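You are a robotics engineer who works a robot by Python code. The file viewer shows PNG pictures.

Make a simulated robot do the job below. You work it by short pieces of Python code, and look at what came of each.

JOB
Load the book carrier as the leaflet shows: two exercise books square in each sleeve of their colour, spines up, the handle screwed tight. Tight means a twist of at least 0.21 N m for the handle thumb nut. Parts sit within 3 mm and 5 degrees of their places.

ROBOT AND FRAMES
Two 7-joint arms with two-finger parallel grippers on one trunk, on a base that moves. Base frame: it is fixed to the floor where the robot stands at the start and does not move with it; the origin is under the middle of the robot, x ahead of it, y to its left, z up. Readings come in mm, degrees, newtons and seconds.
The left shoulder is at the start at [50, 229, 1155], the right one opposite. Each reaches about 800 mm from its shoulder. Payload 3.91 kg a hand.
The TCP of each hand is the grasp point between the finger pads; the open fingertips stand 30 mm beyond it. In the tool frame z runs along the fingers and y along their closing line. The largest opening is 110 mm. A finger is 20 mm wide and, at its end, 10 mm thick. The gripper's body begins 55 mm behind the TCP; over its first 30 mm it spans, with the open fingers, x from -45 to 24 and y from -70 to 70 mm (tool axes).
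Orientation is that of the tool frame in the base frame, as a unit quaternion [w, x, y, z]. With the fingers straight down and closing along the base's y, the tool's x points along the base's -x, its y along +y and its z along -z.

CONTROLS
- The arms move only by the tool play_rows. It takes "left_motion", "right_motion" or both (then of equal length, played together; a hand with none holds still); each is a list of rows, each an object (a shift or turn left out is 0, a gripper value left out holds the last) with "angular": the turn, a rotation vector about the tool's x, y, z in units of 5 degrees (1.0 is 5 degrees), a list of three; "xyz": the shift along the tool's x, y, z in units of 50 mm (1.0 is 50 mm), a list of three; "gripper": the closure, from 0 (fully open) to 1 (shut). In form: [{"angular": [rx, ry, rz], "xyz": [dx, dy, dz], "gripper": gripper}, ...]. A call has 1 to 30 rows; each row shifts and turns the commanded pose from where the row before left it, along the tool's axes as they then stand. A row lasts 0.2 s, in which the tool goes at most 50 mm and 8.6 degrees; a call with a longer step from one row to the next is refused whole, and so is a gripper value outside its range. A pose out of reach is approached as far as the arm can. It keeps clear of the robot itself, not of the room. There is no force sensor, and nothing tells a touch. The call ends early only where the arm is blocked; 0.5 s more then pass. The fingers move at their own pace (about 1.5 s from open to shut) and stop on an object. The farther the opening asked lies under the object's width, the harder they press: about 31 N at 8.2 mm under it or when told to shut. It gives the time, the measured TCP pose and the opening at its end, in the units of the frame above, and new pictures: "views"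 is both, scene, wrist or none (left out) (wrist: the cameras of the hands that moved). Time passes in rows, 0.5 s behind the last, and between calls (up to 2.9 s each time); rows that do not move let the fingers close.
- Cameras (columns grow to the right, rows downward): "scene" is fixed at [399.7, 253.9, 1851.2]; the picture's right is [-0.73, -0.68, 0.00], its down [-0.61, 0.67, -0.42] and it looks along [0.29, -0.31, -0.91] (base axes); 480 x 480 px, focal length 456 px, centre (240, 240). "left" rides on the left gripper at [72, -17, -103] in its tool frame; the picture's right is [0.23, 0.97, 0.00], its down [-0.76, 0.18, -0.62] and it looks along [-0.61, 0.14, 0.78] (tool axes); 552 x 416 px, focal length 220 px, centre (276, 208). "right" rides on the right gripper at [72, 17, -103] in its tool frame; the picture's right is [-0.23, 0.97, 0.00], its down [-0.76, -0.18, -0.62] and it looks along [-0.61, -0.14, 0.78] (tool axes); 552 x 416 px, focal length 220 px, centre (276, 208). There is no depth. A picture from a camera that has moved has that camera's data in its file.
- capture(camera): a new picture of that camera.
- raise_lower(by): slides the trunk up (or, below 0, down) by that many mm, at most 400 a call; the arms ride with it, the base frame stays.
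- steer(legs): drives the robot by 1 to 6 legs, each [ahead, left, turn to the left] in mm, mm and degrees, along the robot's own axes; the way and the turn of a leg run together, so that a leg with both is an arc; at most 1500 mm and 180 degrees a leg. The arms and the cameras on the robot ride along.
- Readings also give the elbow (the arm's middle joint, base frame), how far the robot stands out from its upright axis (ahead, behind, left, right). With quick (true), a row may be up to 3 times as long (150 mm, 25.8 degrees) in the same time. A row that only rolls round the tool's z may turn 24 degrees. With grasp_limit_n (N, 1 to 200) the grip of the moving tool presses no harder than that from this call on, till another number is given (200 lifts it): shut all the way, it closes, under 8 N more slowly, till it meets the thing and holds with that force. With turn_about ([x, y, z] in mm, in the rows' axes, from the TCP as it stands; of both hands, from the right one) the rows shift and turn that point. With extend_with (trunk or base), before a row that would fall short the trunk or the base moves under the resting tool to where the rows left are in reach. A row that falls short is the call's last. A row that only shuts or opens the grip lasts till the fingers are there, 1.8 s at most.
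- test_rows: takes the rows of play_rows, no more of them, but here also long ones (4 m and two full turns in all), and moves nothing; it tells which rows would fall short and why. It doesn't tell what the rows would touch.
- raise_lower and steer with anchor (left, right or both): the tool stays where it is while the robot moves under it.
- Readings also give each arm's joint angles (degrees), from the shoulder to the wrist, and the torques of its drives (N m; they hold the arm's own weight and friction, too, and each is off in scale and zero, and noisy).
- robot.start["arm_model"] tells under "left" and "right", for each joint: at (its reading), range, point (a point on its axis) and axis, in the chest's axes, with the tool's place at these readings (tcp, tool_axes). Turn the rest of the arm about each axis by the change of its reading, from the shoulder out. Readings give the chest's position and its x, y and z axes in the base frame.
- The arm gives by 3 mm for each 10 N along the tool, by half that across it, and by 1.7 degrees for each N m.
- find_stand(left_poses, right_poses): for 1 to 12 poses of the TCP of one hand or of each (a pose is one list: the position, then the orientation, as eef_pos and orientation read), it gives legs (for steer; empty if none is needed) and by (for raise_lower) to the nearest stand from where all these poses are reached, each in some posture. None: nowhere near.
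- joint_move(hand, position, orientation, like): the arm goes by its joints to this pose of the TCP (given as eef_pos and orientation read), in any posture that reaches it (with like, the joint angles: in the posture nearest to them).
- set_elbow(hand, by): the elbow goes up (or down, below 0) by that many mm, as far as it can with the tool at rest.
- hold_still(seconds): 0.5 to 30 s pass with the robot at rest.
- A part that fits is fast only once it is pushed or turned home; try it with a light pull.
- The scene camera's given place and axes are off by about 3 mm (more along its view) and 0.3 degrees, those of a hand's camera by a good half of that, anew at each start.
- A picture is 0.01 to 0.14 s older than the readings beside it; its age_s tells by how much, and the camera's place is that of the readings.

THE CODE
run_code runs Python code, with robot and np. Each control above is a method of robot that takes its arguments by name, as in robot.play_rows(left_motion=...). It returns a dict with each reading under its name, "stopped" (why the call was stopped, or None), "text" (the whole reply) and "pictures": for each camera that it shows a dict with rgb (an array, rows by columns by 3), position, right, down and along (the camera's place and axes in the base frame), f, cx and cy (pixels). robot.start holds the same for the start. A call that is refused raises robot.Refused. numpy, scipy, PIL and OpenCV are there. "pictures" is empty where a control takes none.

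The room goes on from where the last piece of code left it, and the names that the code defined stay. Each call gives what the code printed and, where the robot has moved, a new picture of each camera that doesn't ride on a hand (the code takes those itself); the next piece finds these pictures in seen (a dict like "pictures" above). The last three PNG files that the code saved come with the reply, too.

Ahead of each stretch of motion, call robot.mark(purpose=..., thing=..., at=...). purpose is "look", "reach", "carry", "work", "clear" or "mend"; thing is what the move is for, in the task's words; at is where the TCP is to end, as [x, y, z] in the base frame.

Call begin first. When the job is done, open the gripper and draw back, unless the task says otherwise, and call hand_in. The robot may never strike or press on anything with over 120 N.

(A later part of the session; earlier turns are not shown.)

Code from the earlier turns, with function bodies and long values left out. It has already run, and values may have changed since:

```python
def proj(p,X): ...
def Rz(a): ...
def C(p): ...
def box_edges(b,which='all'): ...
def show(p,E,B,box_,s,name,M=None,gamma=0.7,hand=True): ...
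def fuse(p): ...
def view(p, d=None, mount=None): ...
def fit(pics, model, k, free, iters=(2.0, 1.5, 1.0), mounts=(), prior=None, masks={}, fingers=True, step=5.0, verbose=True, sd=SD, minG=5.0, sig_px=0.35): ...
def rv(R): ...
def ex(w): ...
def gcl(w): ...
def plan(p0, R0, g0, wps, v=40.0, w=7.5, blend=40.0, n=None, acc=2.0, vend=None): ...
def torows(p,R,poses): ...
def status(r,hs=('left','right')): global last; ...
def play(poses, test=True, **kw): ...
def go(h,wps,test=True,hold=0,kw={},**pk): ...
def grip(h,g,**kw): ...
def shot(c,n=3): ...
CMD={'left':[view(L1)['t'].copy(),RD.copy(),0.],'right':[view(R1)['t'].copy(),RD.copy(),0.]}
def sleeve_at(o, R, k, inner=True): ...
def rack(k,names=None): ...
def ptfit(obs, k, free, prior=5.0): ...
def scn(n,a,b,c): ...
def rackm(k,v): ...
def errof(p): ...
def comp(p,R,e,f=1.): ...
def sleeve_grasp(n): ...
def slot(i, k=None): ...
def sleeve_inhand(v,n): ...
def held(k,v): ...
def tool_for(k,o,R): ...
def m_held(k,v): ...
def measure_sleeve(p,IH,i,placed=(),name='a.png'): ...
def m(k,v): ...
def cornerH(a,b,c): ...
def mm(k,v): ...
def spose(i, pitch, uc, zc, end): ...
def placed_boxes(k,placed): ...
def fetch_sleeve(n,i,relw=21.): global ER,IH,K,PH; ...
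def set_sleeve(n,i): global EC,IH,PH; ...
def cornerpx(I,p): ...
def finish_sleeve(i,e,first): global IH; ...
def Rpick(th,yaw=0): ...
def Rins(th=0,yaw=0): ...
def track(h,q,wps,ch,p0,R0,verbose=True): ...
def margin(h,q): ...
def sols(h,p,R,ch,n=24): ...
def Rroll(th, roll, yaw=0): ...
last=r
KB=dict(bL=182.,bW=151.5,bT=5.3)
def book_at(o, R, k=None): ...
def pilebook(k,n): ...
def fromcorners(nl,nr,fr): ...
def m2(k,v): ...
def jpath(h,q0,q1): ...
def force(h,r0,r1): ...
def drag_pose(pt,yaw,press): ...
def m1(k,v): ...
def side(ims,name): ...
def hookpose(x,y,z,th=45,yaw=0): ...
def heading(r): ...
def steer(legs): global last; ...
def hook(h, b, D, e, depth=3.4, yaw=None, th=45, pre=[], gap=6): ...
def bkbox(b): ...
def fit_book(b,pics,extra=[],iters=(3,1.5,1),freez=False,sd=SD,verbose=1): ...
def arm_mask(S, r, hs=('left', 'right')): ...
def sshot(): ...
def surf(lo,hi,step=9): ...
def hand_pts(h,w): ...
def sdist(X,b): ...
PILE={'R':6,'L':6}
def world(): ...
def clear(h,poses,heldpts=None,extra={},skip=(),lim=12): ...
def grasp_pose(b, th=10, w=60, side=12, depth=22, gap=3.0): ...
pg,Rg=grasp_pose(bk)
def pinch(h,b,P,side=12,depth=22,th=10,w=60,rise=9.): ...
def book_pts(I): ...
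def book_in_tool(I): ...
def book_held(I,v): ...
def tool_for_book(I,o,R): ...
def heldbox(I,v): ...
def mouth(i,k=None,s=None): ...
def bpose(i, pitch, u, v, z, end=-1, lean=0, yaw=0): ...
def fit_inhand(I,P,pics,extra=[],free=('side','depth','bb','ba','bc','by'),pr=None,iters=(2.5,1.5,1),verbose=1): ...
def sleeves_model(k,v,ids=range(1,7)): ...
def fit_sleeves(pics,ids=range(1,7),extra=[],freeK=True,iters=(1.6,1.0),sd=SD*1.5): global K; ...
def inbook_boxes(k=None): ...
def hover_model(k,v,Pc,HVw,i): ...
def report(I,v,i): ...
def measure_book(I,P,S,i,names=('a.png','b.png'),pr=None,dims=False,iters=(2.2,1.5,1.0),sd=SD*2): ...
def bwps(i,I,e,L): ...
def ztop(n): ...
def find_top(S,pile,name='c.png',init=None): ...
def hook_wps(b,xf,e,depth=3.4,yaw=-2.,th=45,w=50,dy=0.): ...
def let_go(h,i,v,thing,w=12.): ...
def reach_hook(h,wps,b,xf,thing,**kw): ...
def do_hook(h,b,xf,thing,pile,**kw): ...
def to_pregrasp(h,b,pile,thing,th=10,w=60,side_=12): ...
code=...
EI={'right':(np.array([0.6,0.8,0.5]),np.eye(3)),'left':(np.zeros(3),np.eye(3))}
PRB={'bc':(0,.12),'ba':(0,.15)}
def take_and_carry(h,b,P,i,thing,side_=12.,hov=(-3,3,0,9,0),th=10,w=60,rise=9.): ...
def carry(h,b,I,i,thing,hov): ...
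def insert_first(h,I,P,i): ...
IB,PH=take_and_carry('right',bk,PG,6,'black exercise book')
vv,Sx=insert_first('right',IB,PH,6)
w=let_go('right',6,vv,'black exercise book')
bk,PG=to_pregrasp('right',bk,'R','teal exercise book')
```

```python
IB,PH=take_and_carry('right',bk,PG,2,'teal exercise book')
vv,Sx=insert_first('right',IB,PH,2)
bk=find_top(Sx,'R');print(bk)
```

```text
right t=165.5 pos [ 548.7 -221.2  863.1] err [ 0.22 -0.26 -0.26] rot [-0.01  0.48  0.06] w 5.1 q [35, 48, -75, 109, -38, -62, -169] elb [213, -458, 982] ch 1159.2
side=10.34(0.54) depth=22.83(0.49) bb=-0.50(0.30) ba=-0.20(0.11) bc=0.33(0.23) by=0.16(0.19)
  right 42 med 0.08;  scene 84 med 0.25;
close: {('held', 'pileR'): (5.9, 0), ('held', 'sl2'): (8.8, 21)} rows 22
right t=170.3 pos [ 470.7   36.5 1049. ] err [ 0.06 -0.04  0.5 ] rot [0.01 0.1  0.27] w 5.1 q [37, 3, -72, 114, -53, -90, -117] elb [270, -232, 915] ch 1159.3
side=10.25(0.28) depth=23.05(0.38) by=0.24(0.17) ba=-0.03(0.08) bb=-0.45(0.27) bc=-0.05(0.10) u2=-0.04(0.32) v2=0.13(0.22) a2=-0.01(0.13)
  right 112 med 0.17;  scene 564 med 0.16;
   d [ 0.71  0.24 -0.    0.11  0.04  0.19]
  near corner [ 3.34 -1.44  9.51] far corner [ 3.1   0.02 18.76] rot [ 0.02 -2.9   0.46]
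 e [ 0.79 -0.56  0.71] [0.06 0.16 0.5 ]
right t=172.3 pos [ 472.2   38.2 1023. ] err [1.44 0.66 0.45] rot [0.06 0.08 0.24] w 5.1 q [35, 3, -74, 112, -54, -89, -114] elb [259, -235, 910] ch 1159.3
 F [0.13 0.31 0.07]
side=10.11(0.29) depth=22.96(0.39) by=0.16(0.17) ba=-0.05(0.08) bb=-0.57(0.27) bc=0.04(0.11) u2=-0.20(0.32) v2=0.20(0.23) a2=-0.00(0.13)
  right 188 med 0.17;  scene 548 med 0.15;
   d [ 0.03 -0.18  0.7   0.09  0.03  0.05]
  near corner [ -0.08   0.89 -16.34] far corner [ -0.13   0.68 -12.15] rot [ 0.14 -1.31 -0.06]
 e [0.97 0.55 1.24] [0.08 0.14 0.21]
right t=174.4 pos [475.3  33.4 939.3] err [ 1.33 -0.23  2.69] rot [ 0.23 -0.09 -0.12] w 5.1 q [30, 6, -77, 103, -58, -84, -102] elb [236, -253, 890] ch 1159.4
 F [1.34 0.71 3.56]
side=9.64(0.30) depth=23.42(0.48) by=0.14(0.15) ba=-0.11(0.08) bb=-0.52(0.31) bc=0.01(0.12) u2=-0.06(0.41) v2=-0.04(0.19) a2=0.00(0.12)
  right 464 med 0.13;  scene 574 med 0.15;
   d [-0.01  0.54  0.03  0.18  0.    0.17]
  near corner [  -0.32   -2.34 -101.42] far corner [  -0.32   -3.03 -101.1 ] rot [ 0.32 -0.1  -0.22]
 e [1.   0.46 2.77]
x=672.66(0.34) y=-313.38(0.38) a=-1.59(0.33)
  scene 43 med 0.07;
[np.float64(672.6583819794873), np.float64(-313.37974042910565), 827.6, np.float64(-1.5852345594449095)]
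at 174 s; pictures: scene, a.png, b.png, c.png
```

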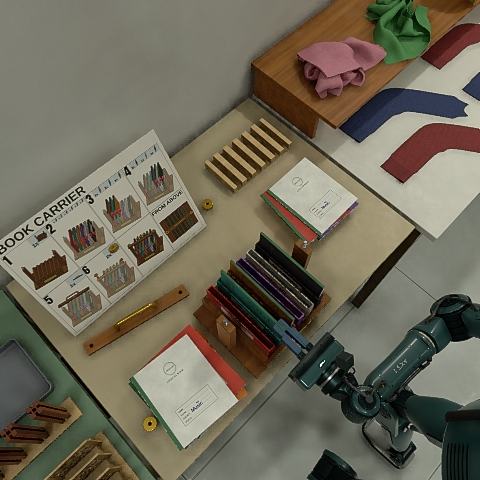

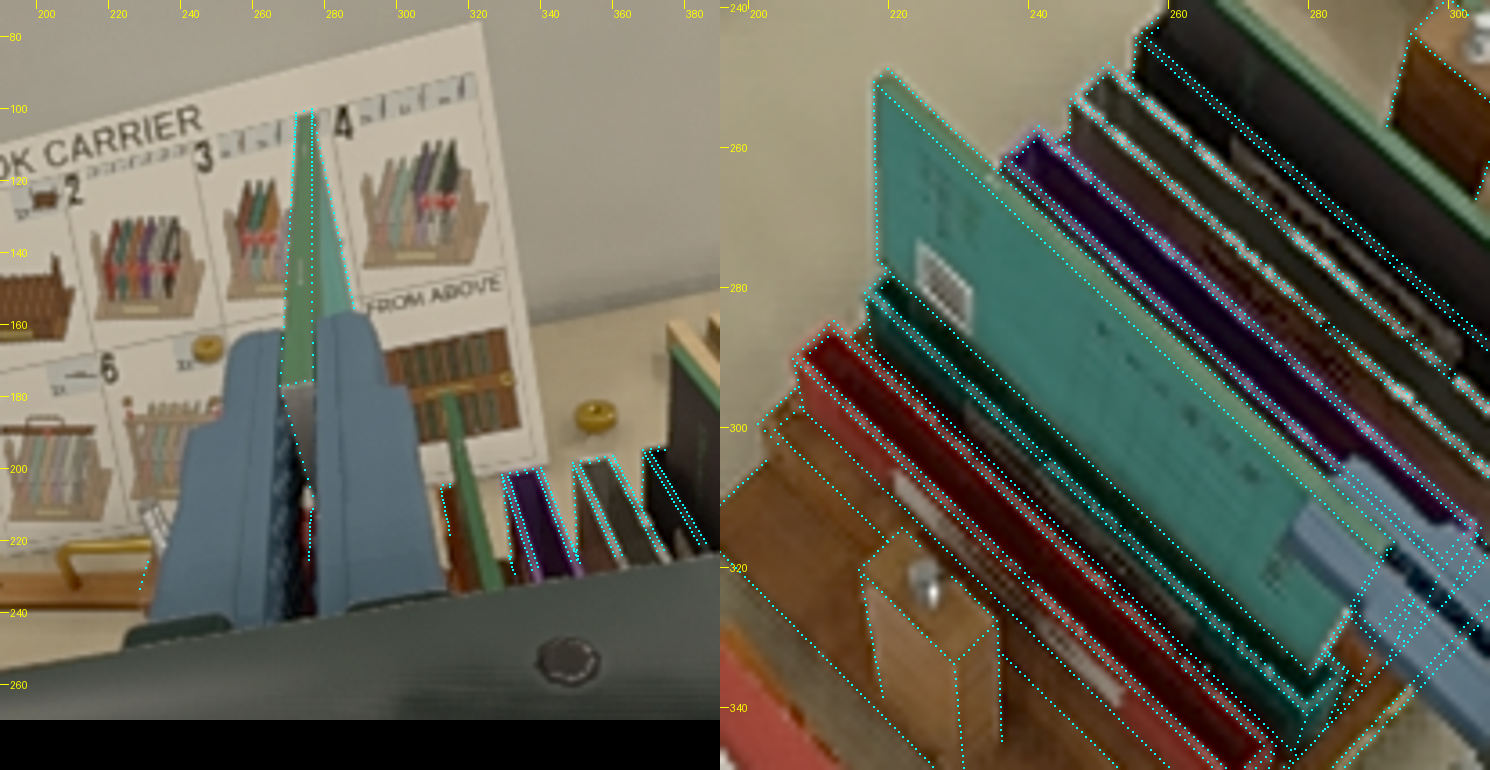

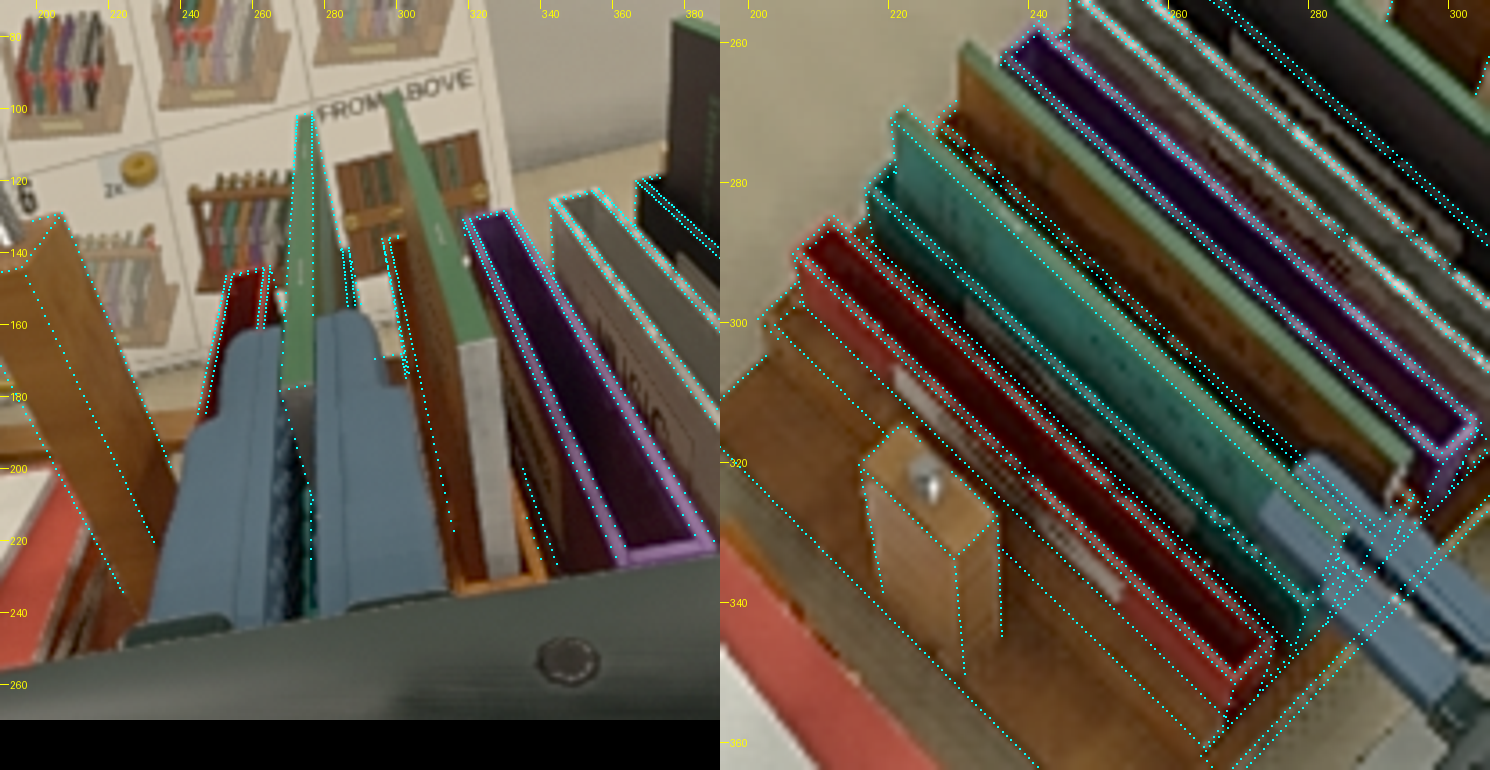

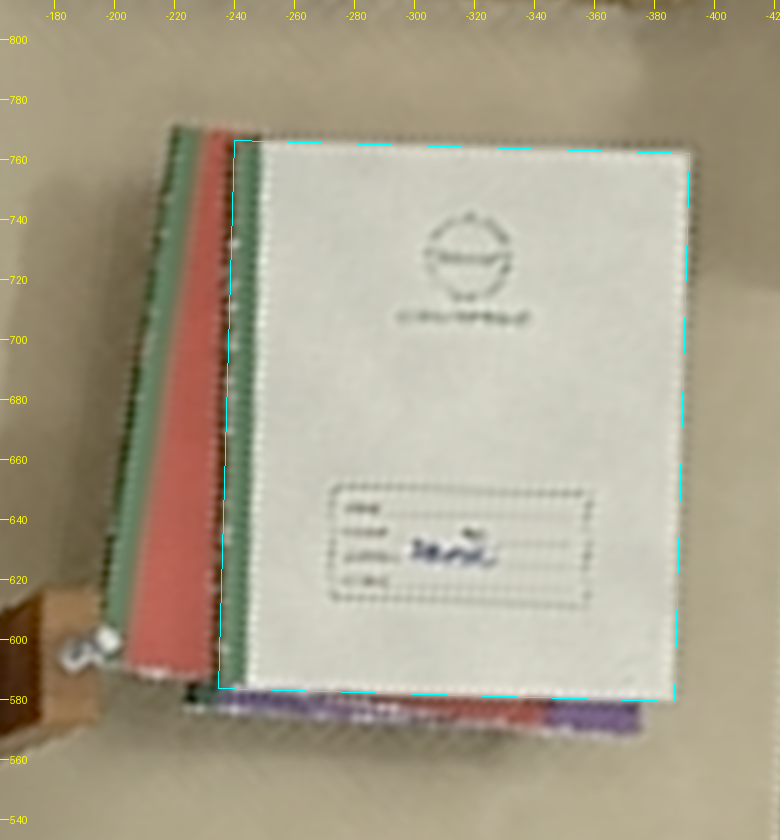

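```python
_hw=hook_wps
def hook_wps(*a,**k):
    w=_hw(*a,**k);w[2]=(w[2][0]-[0,0,1.0],)+w[2][1:];return w
w=let_go('right',2,vv,'teal exercise book')
reach_hook('right',w,bk,729,'white exercise book')
bk=do_hook('right',bk,729,'white exercise book','R');print(bk)
bk,PG=to_pregrasp('right',bk,'R','white exercise book')
```

```text
right t=175.0 pos [474.6  33.7 937.6] err [0.63 0.07 0.99] rot [-0.09  0.24  0.04] w 11.7 q [30, 6, -77, 103, -58, -84, -102] elb [237, -254, 892] ch 1159.2
close: {('fing', 'bk2'): (-4.2, 0), ('fing', 'bk3'): (4.7, 0)} rows 19
right t=179.2 pos [ 759.8 -314.2  866.2] err [ 0.81  1.34 -0.46] rot [ 0.   -0.03 -0.11] w 50.2 q [56, 24, -40, 48, 33, -47, -163] elb [328, -347, 1009] ch 1158.0
 e [ 0.47  1.04 -0.84] [ 0.   -0.14 -0.05]
right t=181.1 pos [ 718.4 -315.7  852.7] err [ 0.36 -0.25  0.58] rot [ 0.32 -0.15 -0.  ] w 50.2 q [48, 30, -40, 63, 31, -51, -156] elb [293, -382, 984] ch 1158.0
 tip edge [ 732.53 -315.86  824.22] depth 3.378302111446942 e [ 0.33 -0.05  0.37]
x=639.25(0.27) y=-312.63(0.36) a=-2.53(0.17)
  right 34 med 0.08;  scene 24 med 0.24;
[np.float64(639.2462065651248), np.float64(-312.63293131499523), np.float64(827.6), np.float64(-2.5301988833007765)]
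close: {('fing', 'pileR'): (6.0, 0), ('fing', 'top'): (1.4, 0)} rows 17
right t=184.8 pos [ 512.3 -242.4  849.5] err [ 0.18  0.65 -0.73] rot [ 0.17 -0.07 -0.07] w 60.0 q [24, 52, -68, 113, -45, -60, -168] elb [168, -472, 976] ch 1157.7
x=638.90(0.31) y=-312.32(0.31) a=-2.17(0.21)
  right 56 med 0.22;  scene 41 med 0.13;
at 185 s; pictures: scene, a.png, b.png
```

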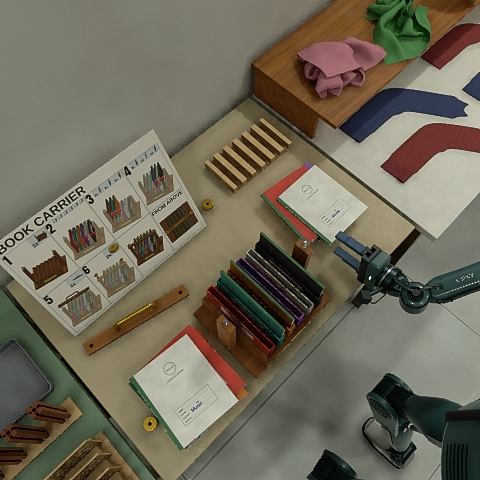

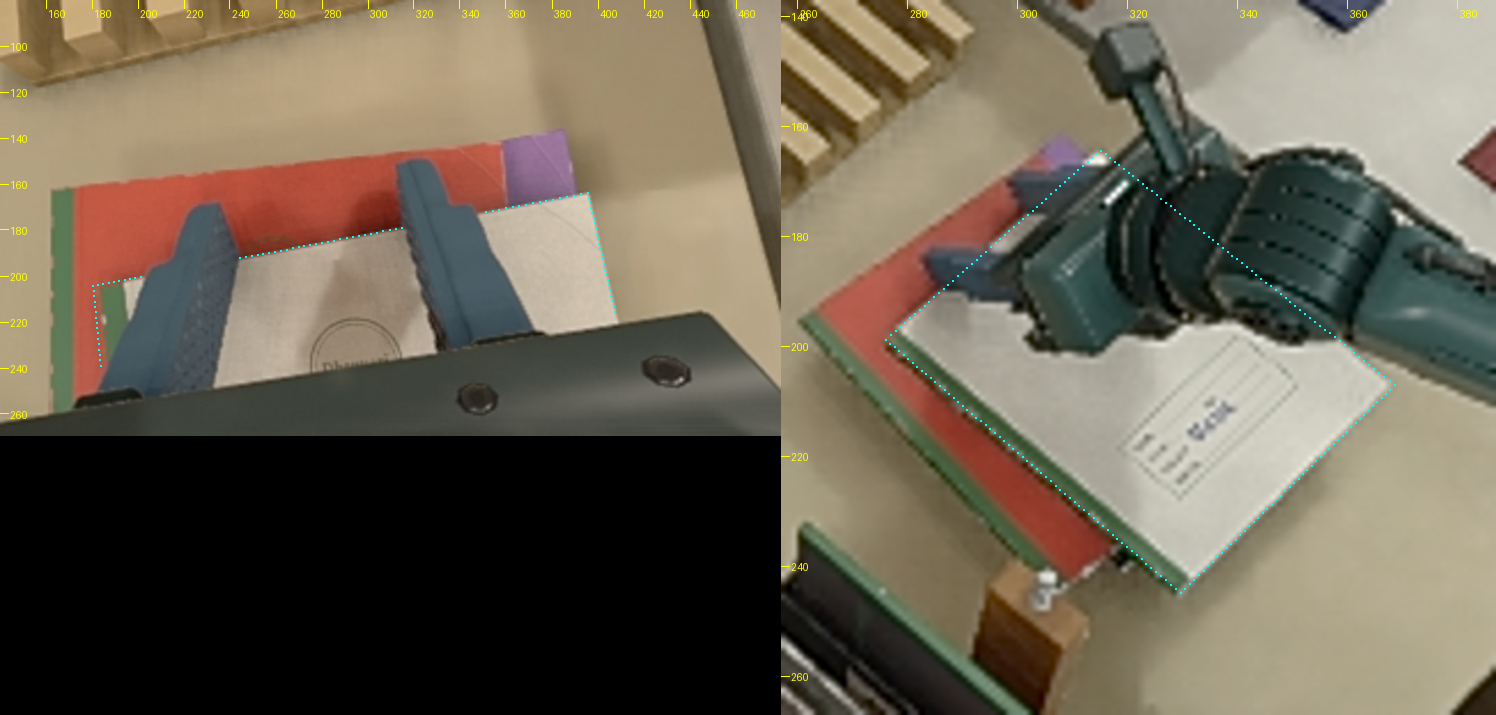

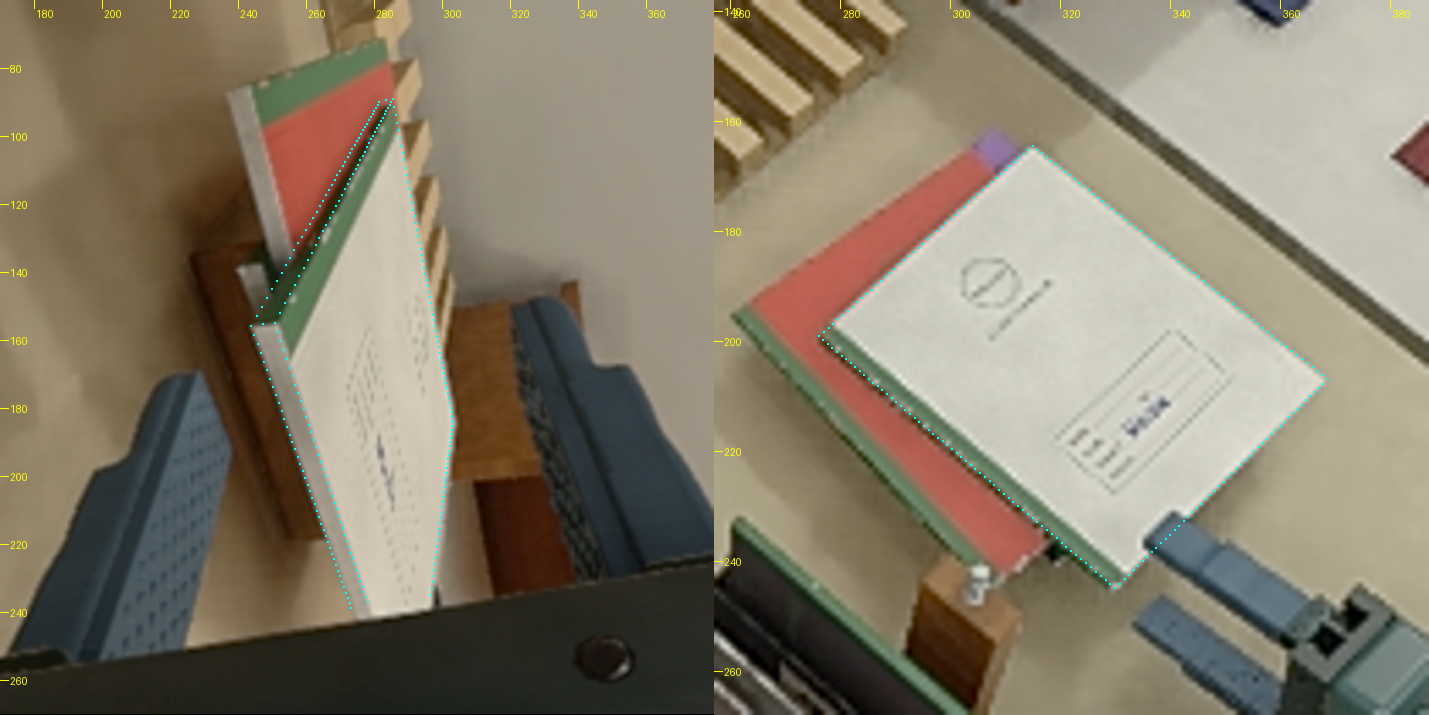

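```python
IB,PH=take_and_carry('right',bk,PG,5,'white exercise book')
vv,Sx=insert_first('right',IB,PH,5)
bk=find_top(Sx,'R');print(bk)
```

```text
right t=188.3 pos [ 547.9 -244.9  858. ] err [ 0.75  0.45 -1.61] rot [ 0.05  0.47 -0.06] w 5.1 q [30, 52, -69, 109, -39, -57, -169] elb [192, -469, 980] ch 1158.5
side=11.67(0.24) depth=22.22(0.35) bb=-0.08(0.16) ba=-0.30(0.11) bc=0.25(0.23) by=0.06(0.17)
  right 53 med 0.2;  scene 84 med 0.21;
close: {('held', 'pileR'): (6.5, 0), ('held', 'sl5'): (7.9, 19)} rows 20
right t=192.6 pos [ 467.5  -55.4 1045.8] err [ 0.29  0.86 -0.61] rot [0.1  0.08 0.08] w 5.1 q [29, 18, -64, 128, -50, -84, -120] elb [232, -314, 901] ch 1158.8
side=11.75(0.27) depth=22.23(0.37) by=0.27(0.15) ba=0.00(0.08) bb=-0.15(0.22) bc=-0.02(0.11) u5=0.38(0.31) v5=-0.72(0.24) a5=-0.08(0.14)
  right 85 med 0.35;  scene 550 med 0.15;
   d [ 0.67  0.83  0.85  0.1  -0.02  0.08]
  near corner [2.47 0.87 8.2 ] far corner [ 2.23  1.48 17.53] rot [ 0.09 -2.92  0.19]
 e [0.51 1.19 0.04] [0.11 0.   0.19]
right t=194.5 pos [ 466.6  -56.  1021.7] err [-1.1   0.54  0.52] rot [0.19 0.35 0.1 ] w 5.1 q [27, 19, -65, 127, -51, -82, -117] elb [222, -321, 900] ch 1158.8
 F [ 1.33  0.31 -0.17]
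side=11.62(0.30) depth=21.97(0.38) by=0.27(0.15) ba=-0.01(0.09) bb=0.02(0.26) bc=0.03(0.12) u5=0.44(0.33) v5=-0.57(0.24) a5=-0.09(0.13)
  right 123 med 0.4;  scene 524 med 0.15;
   d [ 0.73  0.82  1.3  -0.04 -0.03  0.13]
  near corner [ -0.72   0.34 -16.61] far corner [ -0.77   0.91 -12.17] rot [ 0.11 -1.39  0.18]
 e [0.36 1.09 0.99] [0.12 0.28 0.27]
right t=196.7 pos [471.7 -59.8 936.9] err [0.13 0.37 1.53] rot [ 0.2  -0.33  0.38] w 5.1 q [21, 22, -68, 117, -59, -76, -103] elb [190, -337, 886] ch 1158.9
 F [1.63 1.08 3.65]
side=11.43(0.31) depth=21.98(0.47) by=0.25(0.14) ba=-0.13(0.08) bb=-0.64(0.30) bc=-0.01(0.12) u5=0.69(0.34) v5=-0.76(0.20) a5=-0.09(0.12)
  right 312 med 0.3;  scene 525 med 0.14;
   d [0.5  0.29 0.62 0.02 0.   0.07]
  near corner [  -0.25   -3.37 -101.27] far corner [  -0.25   -3.2  -101.32] rot [0.15 0.01 0.05]
 e [0.52 0.61 2.34]
x=671.14(0.40) y=-285.02(0.44) a=-8.56(0.39)
  scene 43 med 0.2;
[np.float64(671.1369199280858), np.float64(-285.02427382888976), 822.3000000000001, np.float64(-8.564335664675728)]
at 197 s; pictures: scene, a.png, b.png, c.png
```

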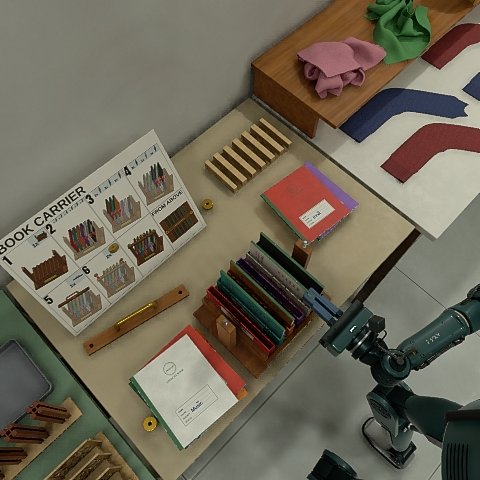

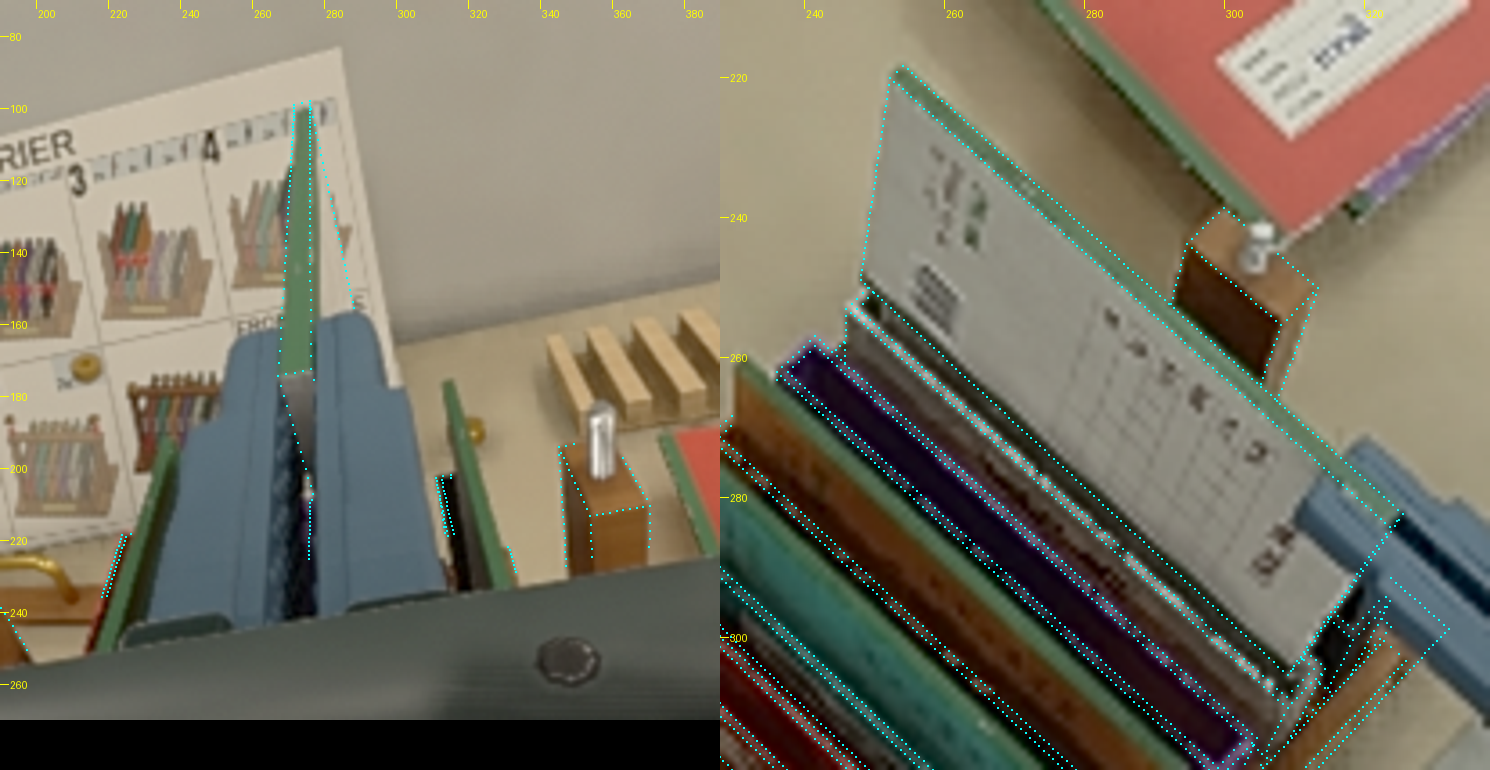

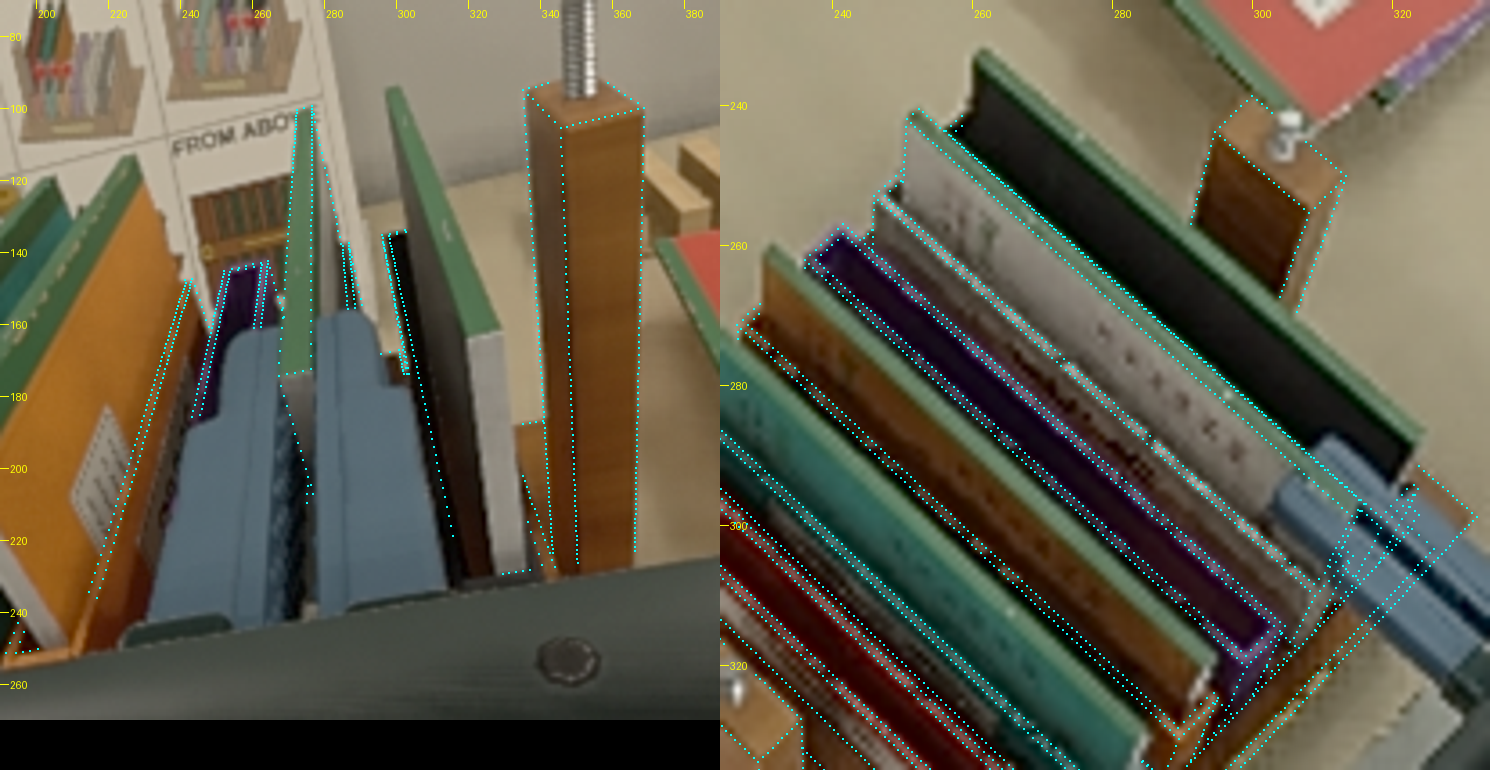

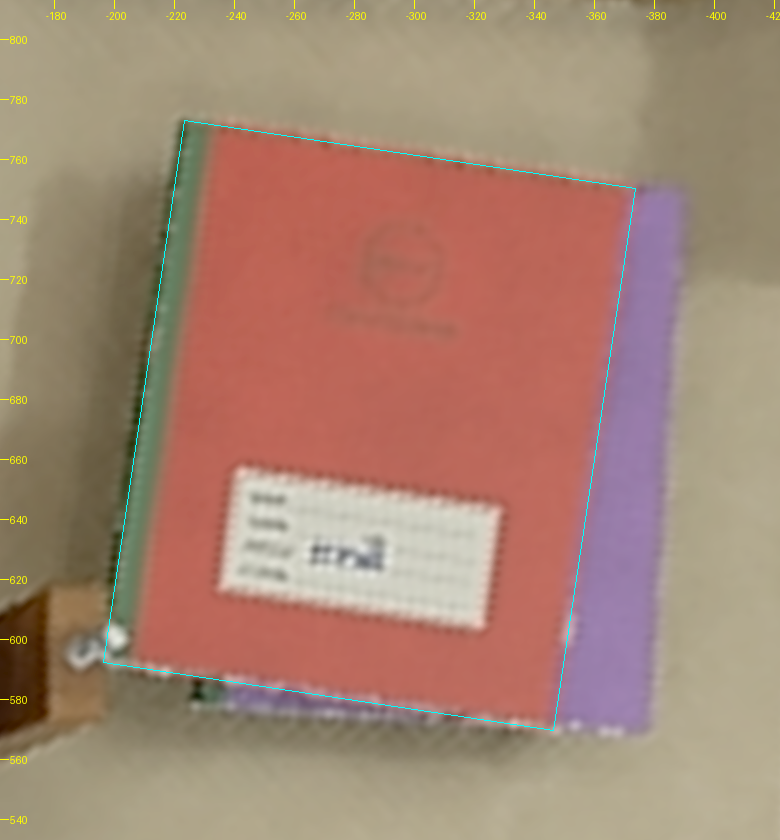

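```python
code=r'''
def grasp_pose(b,th=10,w=60,side=12,depth=22,gap=3.0,yaw=None):
    yaw=b[3] if yaw is None else yaw
    R=Rpick(th,yaw);Q=Rz(b[3])
    pad=np.array(b[:3])+Q@np.array([-KB['bL']/2+depth-11,KB['bW']/2-side,-KB['bT']-gap-(depth-11)*np.tan(np.radians(th))])
    return pad-R@np.array([0,-w/2,19]),R
def pinch(h,b,P,side=12,depth=22,th=10,w=60,rise=9.,yaw=None):
    e=errof(P);pg,Rg=grasp_pose(b,th,w,side,depth,yaw=yaw);p,R=comp(pg,Rg,e)
    ps=plan(*CMD[h],[(p,R,None)],v=11)
    ps+=[(p+np.array([0,0,rise*f]),R,1.) for f in(0,.15,.45,.8,1,1)]
    play({h:ps})
def take_and_carry(h,b,P,i,thing,side_=12.,hov=(-3,3,0,9,0),th=10,w=60,rise=9.,yaw=None):
    pinch(h,b,P,side=side_,th=th,w=w,rise=rise,yaw=yaw)
    if not 3.5<last[h+'_grip_width']<6.5: raise RuntimeError('grip')
    yaw=b[3] if yaw is None else yaw
    I=dict(side=side_,depth=22.,by=0.,ba=0.,bb=b[3]-yaw,bc=0.)
    P=shot(h);S=sshot();I=fit_inhand(I,P,[P,S],iters=(3,2,1))
    I['ba']=I['bc']=0.
    return carry(h,[*b[:3],yaw],I,i,thing,hov)
def look_pregrasp(h,b):
    P=shot(h);S=sshot()
    b=fit_book(b,[S],iters=(2.5,1.5,1),verbose=0)
    b=fit_book(b,[P,S],iters=(1.5,1))
    bx=bkbox(b);c=proj(view(S),b[:3])
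    side([show(view(P),box_edges(bx),[bx],(170,60,380,270),3.4,None),show(view(S),box_edges(bx,'top'),[bx],(c[0]-65,c[1]-65,c[0]+65,c[1]+65),5.5,None)],'b.png')
    return b,P
def direct_pregrasp(h,wps,b,pile,thing,yaw=None,side_=12,th=10,w=60,run=True):
    pg,Rg=grasp_pose(b,th,w,side_,yaw=yaw);ya=b[3] if yaw is None else yaw;pre=pg-Rz(ya)@np.array([36,0,0])
    s=-1 if h=='right' else 1
    via=[([430,pre[1]-s*45,950],Rroll(5,55,ya),gcl(40),50),(pre+[-35,s*12,22],Rg,gcl(w),30),(pre,Rg,None)]
    ps=plan(*CMD[h],wps+via,v=36,w=8,vend=3)
    cl=clear(h,ps,extra={'top':bkbox(b)},skip=('pile'+pile,),lim=14)
    if any(v[0]<6 and v[1]>3 for v in cl.values()):raise RuntimeError('path')
    if not run:return
    PILE[pile]-=1
    robot.mark(purpose='reach',thing=thing,at=pg.tolist())
    play({h:ps})
    return look_pregrasp(h,b)
'''
exec(code)
w=let_go('right',5,vv,'white exercise book')
bk,PG=direct_pregrasp('right',w,bk,'R','red exercise book',yaw=-1.5,side_=13)
pg,Rg=grasp_pose(bk,side=13,yaw=-1.5);clear('right',[(pg,Rg,gcl(60))],lim=20,extra={'purple':bkbox([664,-308,817,-3.5])},skip=('pileR',))
```

```text
right t=197.7 pos [471.2 -59.5 936.3] err [-0.37  0.67  0.93] rot [ 0.36 -0.01 -0.11] w 12.0 q [21, 22, -68, 116, -59, -76, -103] elb [192, -338, 888] ch 1158.8
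close: {('fing', 'bk5'): (-5.4, 0), ('fing', 'bk6'): (3.4, 0), ('cam', 'crate'): (5.9, 16), ('cam', 'sl6'): (12.1, 16)} rows 17
Traceback (most recent call last):
  File "code65", line 42, in <module>
    bk,PG=direct_pregrasp('right',w,bk,'R','red exercise book',yaw=-1.5,side_=13)
          ~~~~~~~~~~~~~~~^^^^^^^^^^^^^^^^^^^^^^^^^^^^^^^^^^^^^^^^^^^^^^^^^^^^^^^^
RuntimeError: path
at 198 s; pictures: scene
```

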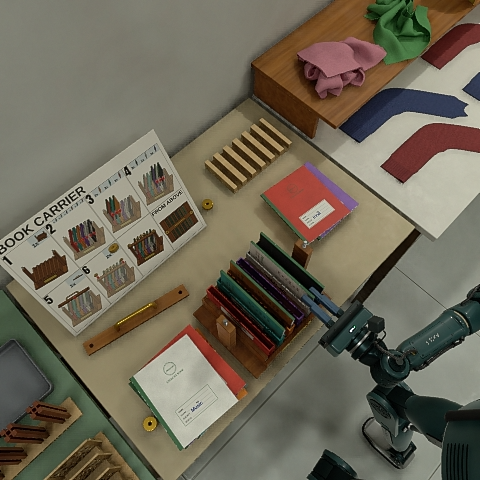

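```python
for ya,sd_ in((2,14),(4,14)):
    pg,Rg=grasp_pose(bk,side=sd_,yaw=ya)
    direct_pregrasp('right',w,bk,'R','red exercise book',yaw=ya,side_=sd_,run=False)
    sv=CMD['right'];CMD['right']=[pg-[30,0,0],Rg,gcl(60)]
    clear('right',[(pg,Rg,gcl(60))],lim=20,extra={'purple':bkbox([664,-308,817,-3.5])},skip=('pileR',));CMD['right']=sv
    I=dict(side=sd_,depth=22.,by=0.,ba=0.,bb=bk[3]-ya,bc=0.)
    track('right',last['right_joint angles'],[tool_for_book(I,*bpose(1,-3,3,0,z)) for z in(100,9,-102)],np.array(last['chest position']),*CMD['right'][:2])
```

```text
close: {('fing', 'bk5'): (-5.4, 0), ('fing', 'bk6'): (3.4, 0), ('cam', 'crate'): (10.6, 16), ('fing', 'top'): (13.7, 16)} rows 17
close: {('cam', 'crate'): (8.8, 0), ('cam', 'sl6'): (18.9, 0), ('fing', 'purple'): (4.0, 0)} rows 1
   [ 472.   68. 1133.] [  40   -7  -68  110  -60  -84 -124] err 0.0 elbow [ 278. -182.  930.]
   [ 472.   68. 1042.] [  31   -2  -72  103  -69  -79 -111] err 0.0 elbow [ 240. -206.  897.]
   [472.  68. 931.] [ 21  -1 -72  88 -83 -74 -93] err 0.0 elbow [ 193. -212.  872.]
close: {('fing', 'bk5'): (-5.4, 0), ('fing', 'bk6'): (3.4, 0), ('fing', 'top'): (13.3, 16)} rows 17
close: {('cam', 'crate'): (11.8, 0), ('fing', 'purple'): (3.2, 0)} rows 1
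   [ 472.   68. 1132.] [  39   -7  -68  109  -62  -83 -123] err 0.0 elbow [ 275. -184.  927.]
   [ 472.   68. 1041.] [  30   -2  -72  102  -72  -78 -109] err 0.0 elbow [ 238. -207.  895.]
   [472.  68. 930.] [ 21  -1 -72  87 -85 -74 -91] err 0.0 elbow [ 193. -211.  872.]
at 198 s; pictures: none, as the robot has not moved
```

```python
bk,PG=direct_pregrasp('right',w,bk,'R','red exercise book',yaw=2.5,side_=13)
pg,Rg=grasp_pose(bk,side=13,yaw=2.5);clear('right',[(pg,Rg,gcl(60))],lim=20,extra={'purple':bkbox([665.5,-311,817,-3.5])},skip=('pileR',))
bx=bkbox([665.5,-311,817,-3.5]);show(view(PG),box_edges(bx),[bx,bkbox(bk)],(150,60,400,280),5,'a.png');
```

```text
close: {('fing', 'bk5'): (-5.4, 0), ('fing', 'bk6'): (3.4, 0), ('cam', 'crate'): (10.9, 16), ('fing', 'top'): (13.6, 16)} rows 17
right t=201.9 pos [ 552.6 -212.9  845.5] err [1.05 0.11 0.6 ] rot [ 0.1  -0.13 -0.09] w 60.1 q [36, 48, -78, 105, -42, -56, -165] elb [216, -460, 981] ch 1159.0
x=671.67(0.36) y=-284.65(0.34) a=-8.87(0.23)
  right 48 med 0.22;  scene 40 med 0.19;
close: {('cam', 'crate'): (8.2, 0), ('cam', 'sl6'): (18.0, 0), ('fing', 'purple'): (8.4, 0)} rows 1
at 202 s; pictures: scene, b.png, a.png
```

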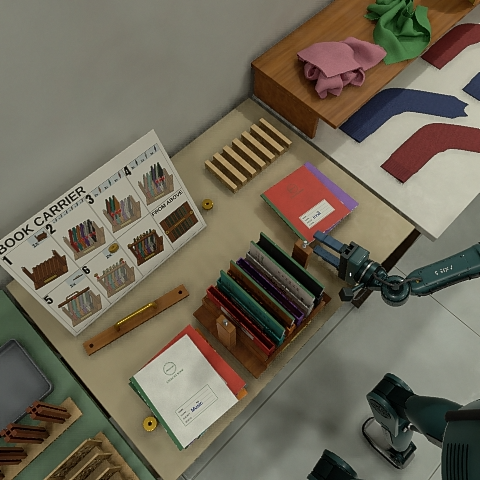

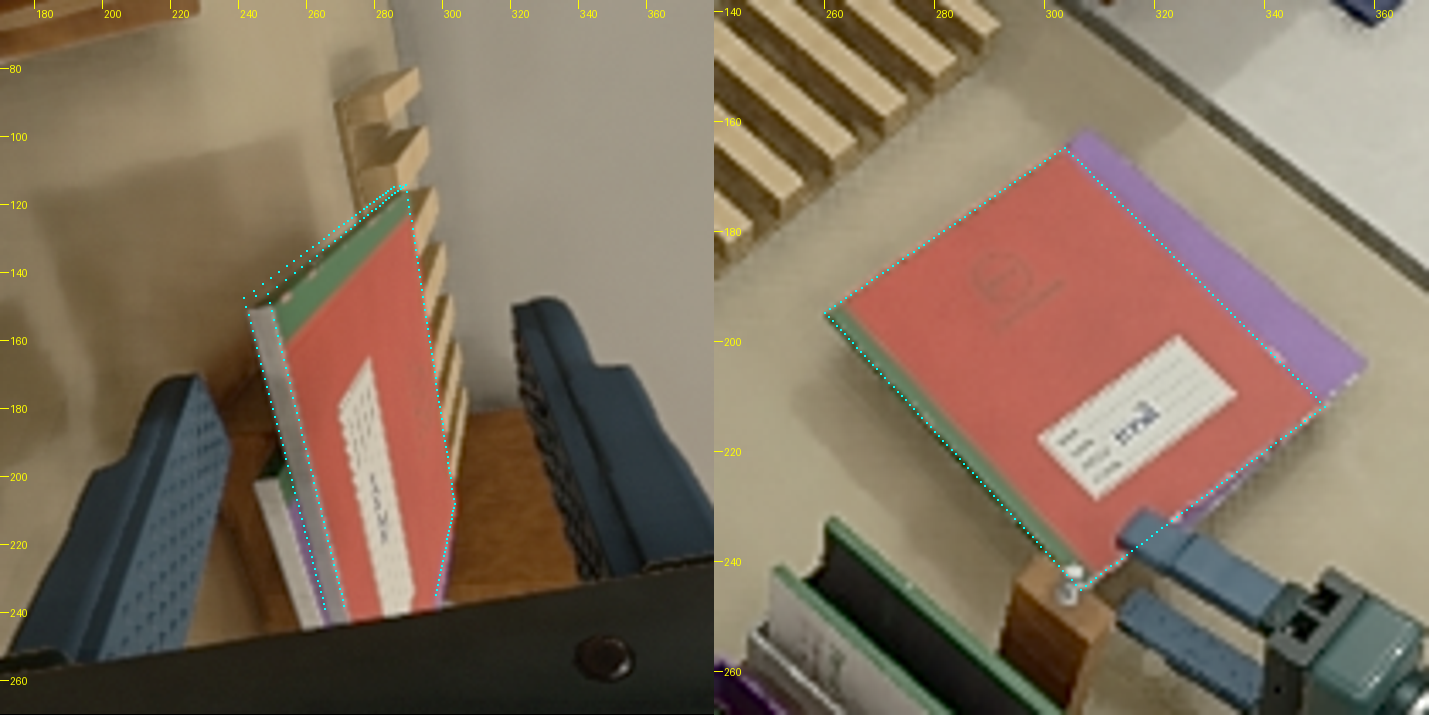

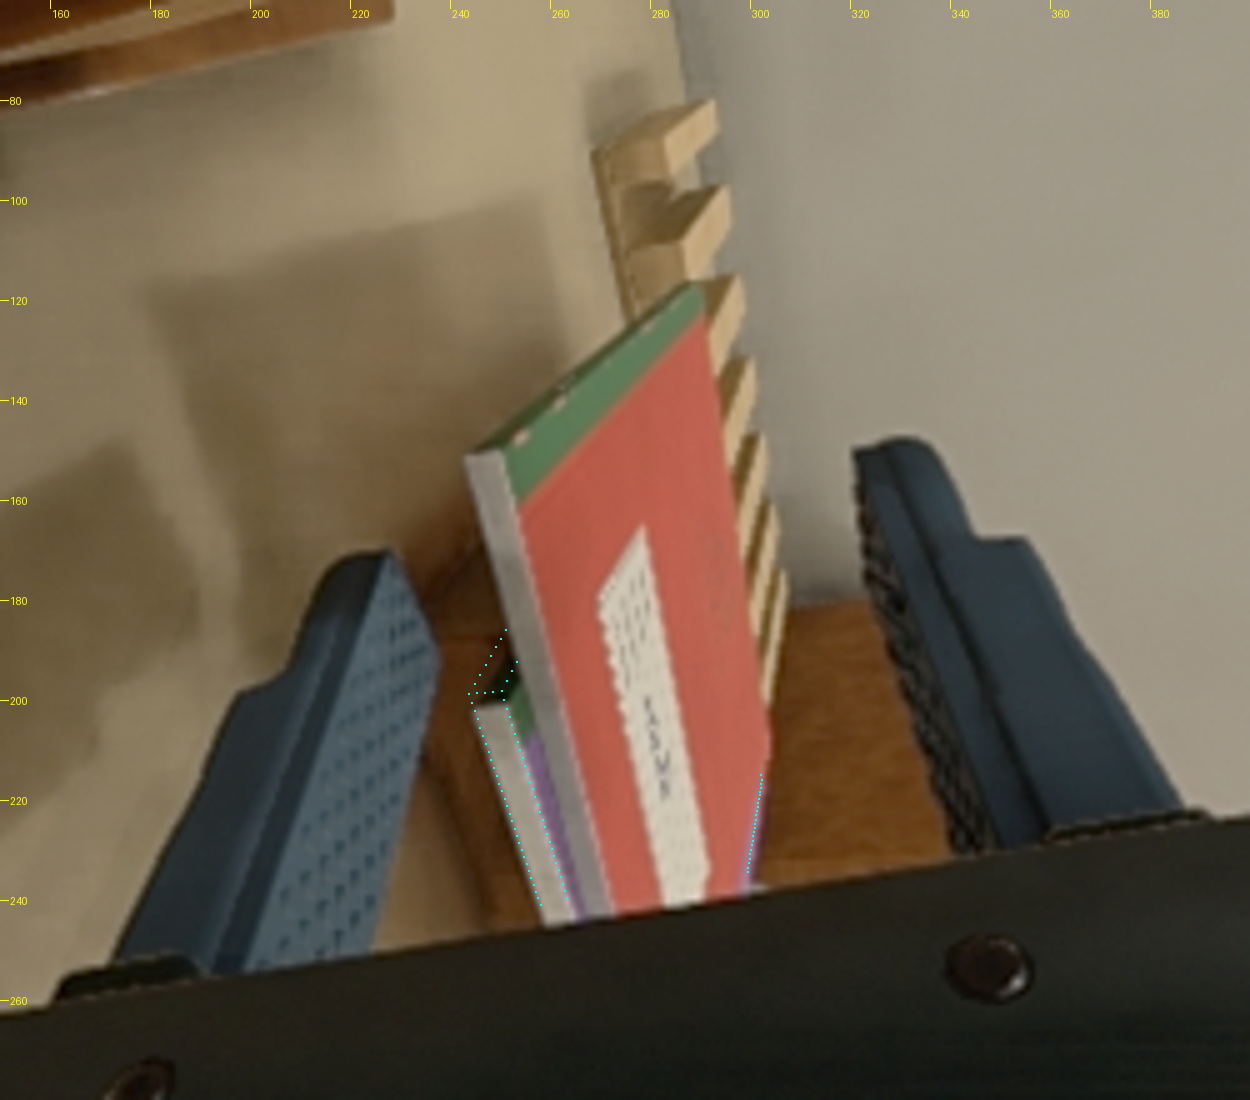

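```python
bk[1]-=0.7
IB,PH=take_and_carry('right',bk,PG,1,'red exercise book',side_=13,yaw=2.5)
```

```text
right t=205.4 pos [ 589.  -210.1  851.9] err [ 1.04  1.28 -1.05] rot [ 0.19  0.29 -0.11] w 4.8 q [40, 46, -77, 100, -38, -52, -166] elb [230, -449, 986] ch 1159.0
side=10.46(0.20) depth=23.10(0.42) bb=-11.21(0.16) ba=0.10(0.13) bc=0.41(0.27) by=0.01(0.20)
  right 22 med 0.17;  scene 82 med 0.17;
close: {('held', 'pileR'): (6.3, 0), ('held', 'sl1'): (8.1, 22)} rows 23
right t=210.6 pos [ 474.2   67.2 1045.6] err [ 1.97 -0.24  1.41] rot [-0.07 -0.01  0.17] w 4.8 q [37, 0, -76, 104, -65, -85, -109] elb [270, -214, 913] ch 1158.6
side=10.30(0.21) depth=22.54(0.43) by=-0.05(0.19) ba=0.23(0.09) bb=-11.57(0.24) bc=0.10(0.10) u1=0.47(0.33) v1=0.38(0.25) a1=-0.00(0.13)
  right 31 med 0.2;  scene 428 med 0.14;
   d [-0.28 -0.14 -0.08  0.    0.07 -0.04]
  near corner [ 3.15 -1.66  9.06] far corner [ 2.96 -0.48 17.31] rot [-0.1  -2.59  0.37]
 e [ 1.19 -0.43  0.92] [-0.14  0.05  0.13]
at 211 s; pictures: scene, a.png
```

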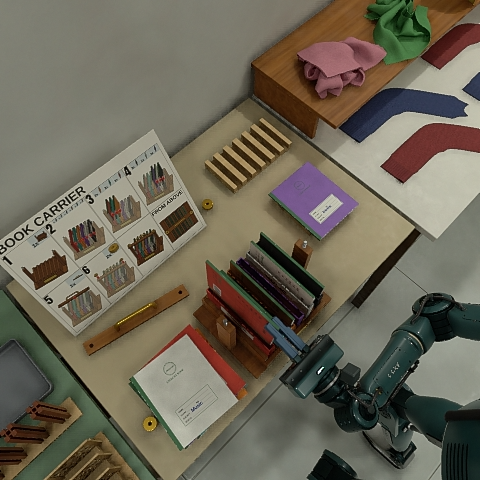

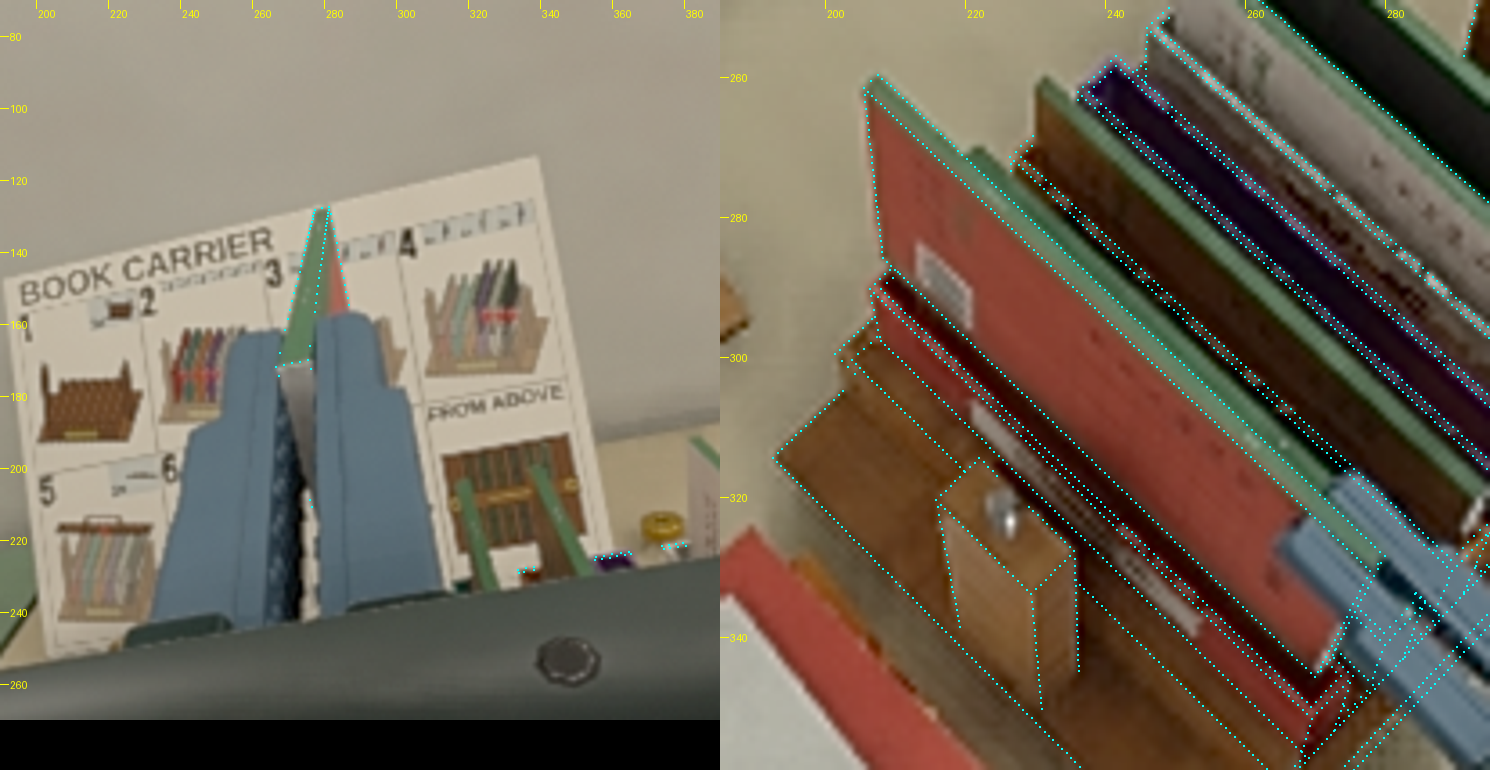

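```python
pf,Rf=tool_for_book(IB,*bpose(1,0,0,-3.6,-102.7));clear('right',[(pf,Rf,1.)],lim=25)
vv,Sx=insert_first('right',IB,PH,1)
bk=find_top(Sx,'R');print(bk)
```

```text
close: {('fing', 'sl1'): (24.7, 0), ('fing', 'sl2'): (24.8, 0), ('fing', 'bk2'): (4.1, 0)} rows 1
right t=212.6 pos [ 471.8   68.6 1019.1] err [0.19 0.22 0.67] rot [0.01 0.02 0.08] w 4.8 q [35, 0, -78, 101, -66, -85, -106] elb [261, -217, 907] ch 1158.6
 F [ 0.76 -0.16 -0.05]
side=10.38(0.21) depth=22.41(0.44) by=-0.05(0.19) ba=0.16(0.09) bb=-11.47(0.25) bc=0.05(0.11) u1=0.54(0.38) v1=0.45(0.28) a1=0.00(0.14)
  right 79 med 0.32;  scene 409 med 0.16;
   d [ 0.54 -0.04  0.37  0.07 -0.02  0.08]
  near corner [ -0.09   0.03 -16.86] far corner [ -0.17  -0.31 -11.55] rot [ 0.08 -1.67 -0.11]
 e [0.73 0.03 0.91] [ 0.04 -0.04  0.05]
right t=214.8 pos [478.   65.1 934.2] err [2.62 0.29 1.27] rot [ 0.15 -0.05 -0.01] w 4.8 q [31, 1, -82, 90, -70, -84, -92] elb [243, -226, 894] ch 1158.9
 F [2.55 1.2  1.93]
side=9.85(0.25) depth=22.68(0.52) by=0.03(0.17) ba=0.14(0.09) bb=-11.23(0.27) bc=0.03(0.12) u1=0.58(0.37) v1=0.50(0.27) a1=-0.01(0.14)
  right 223 med 0.21;  scene 440 med 0.16;
   d [-0.48  0.19  0.71 -0.01 -0.02  0.16]
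  near corner [   1.02   -3.35 -101.87] far corner [   1.02   -3.56 -100.68] rot [ 0.03 -0.37 -0.06]
 e [1.38 0.35 2.24]
x=665.03(0.42) y=-312.34(0.41) a=-3.28(0.40)
  scene 43 med 0.19;
[np.float64(665.0287924391854), np.float64(-312.34049145357915), 817.0, np.float64(-3.2843231322497606)]
at 215 s; pictures: scene, b.png, c.png
```

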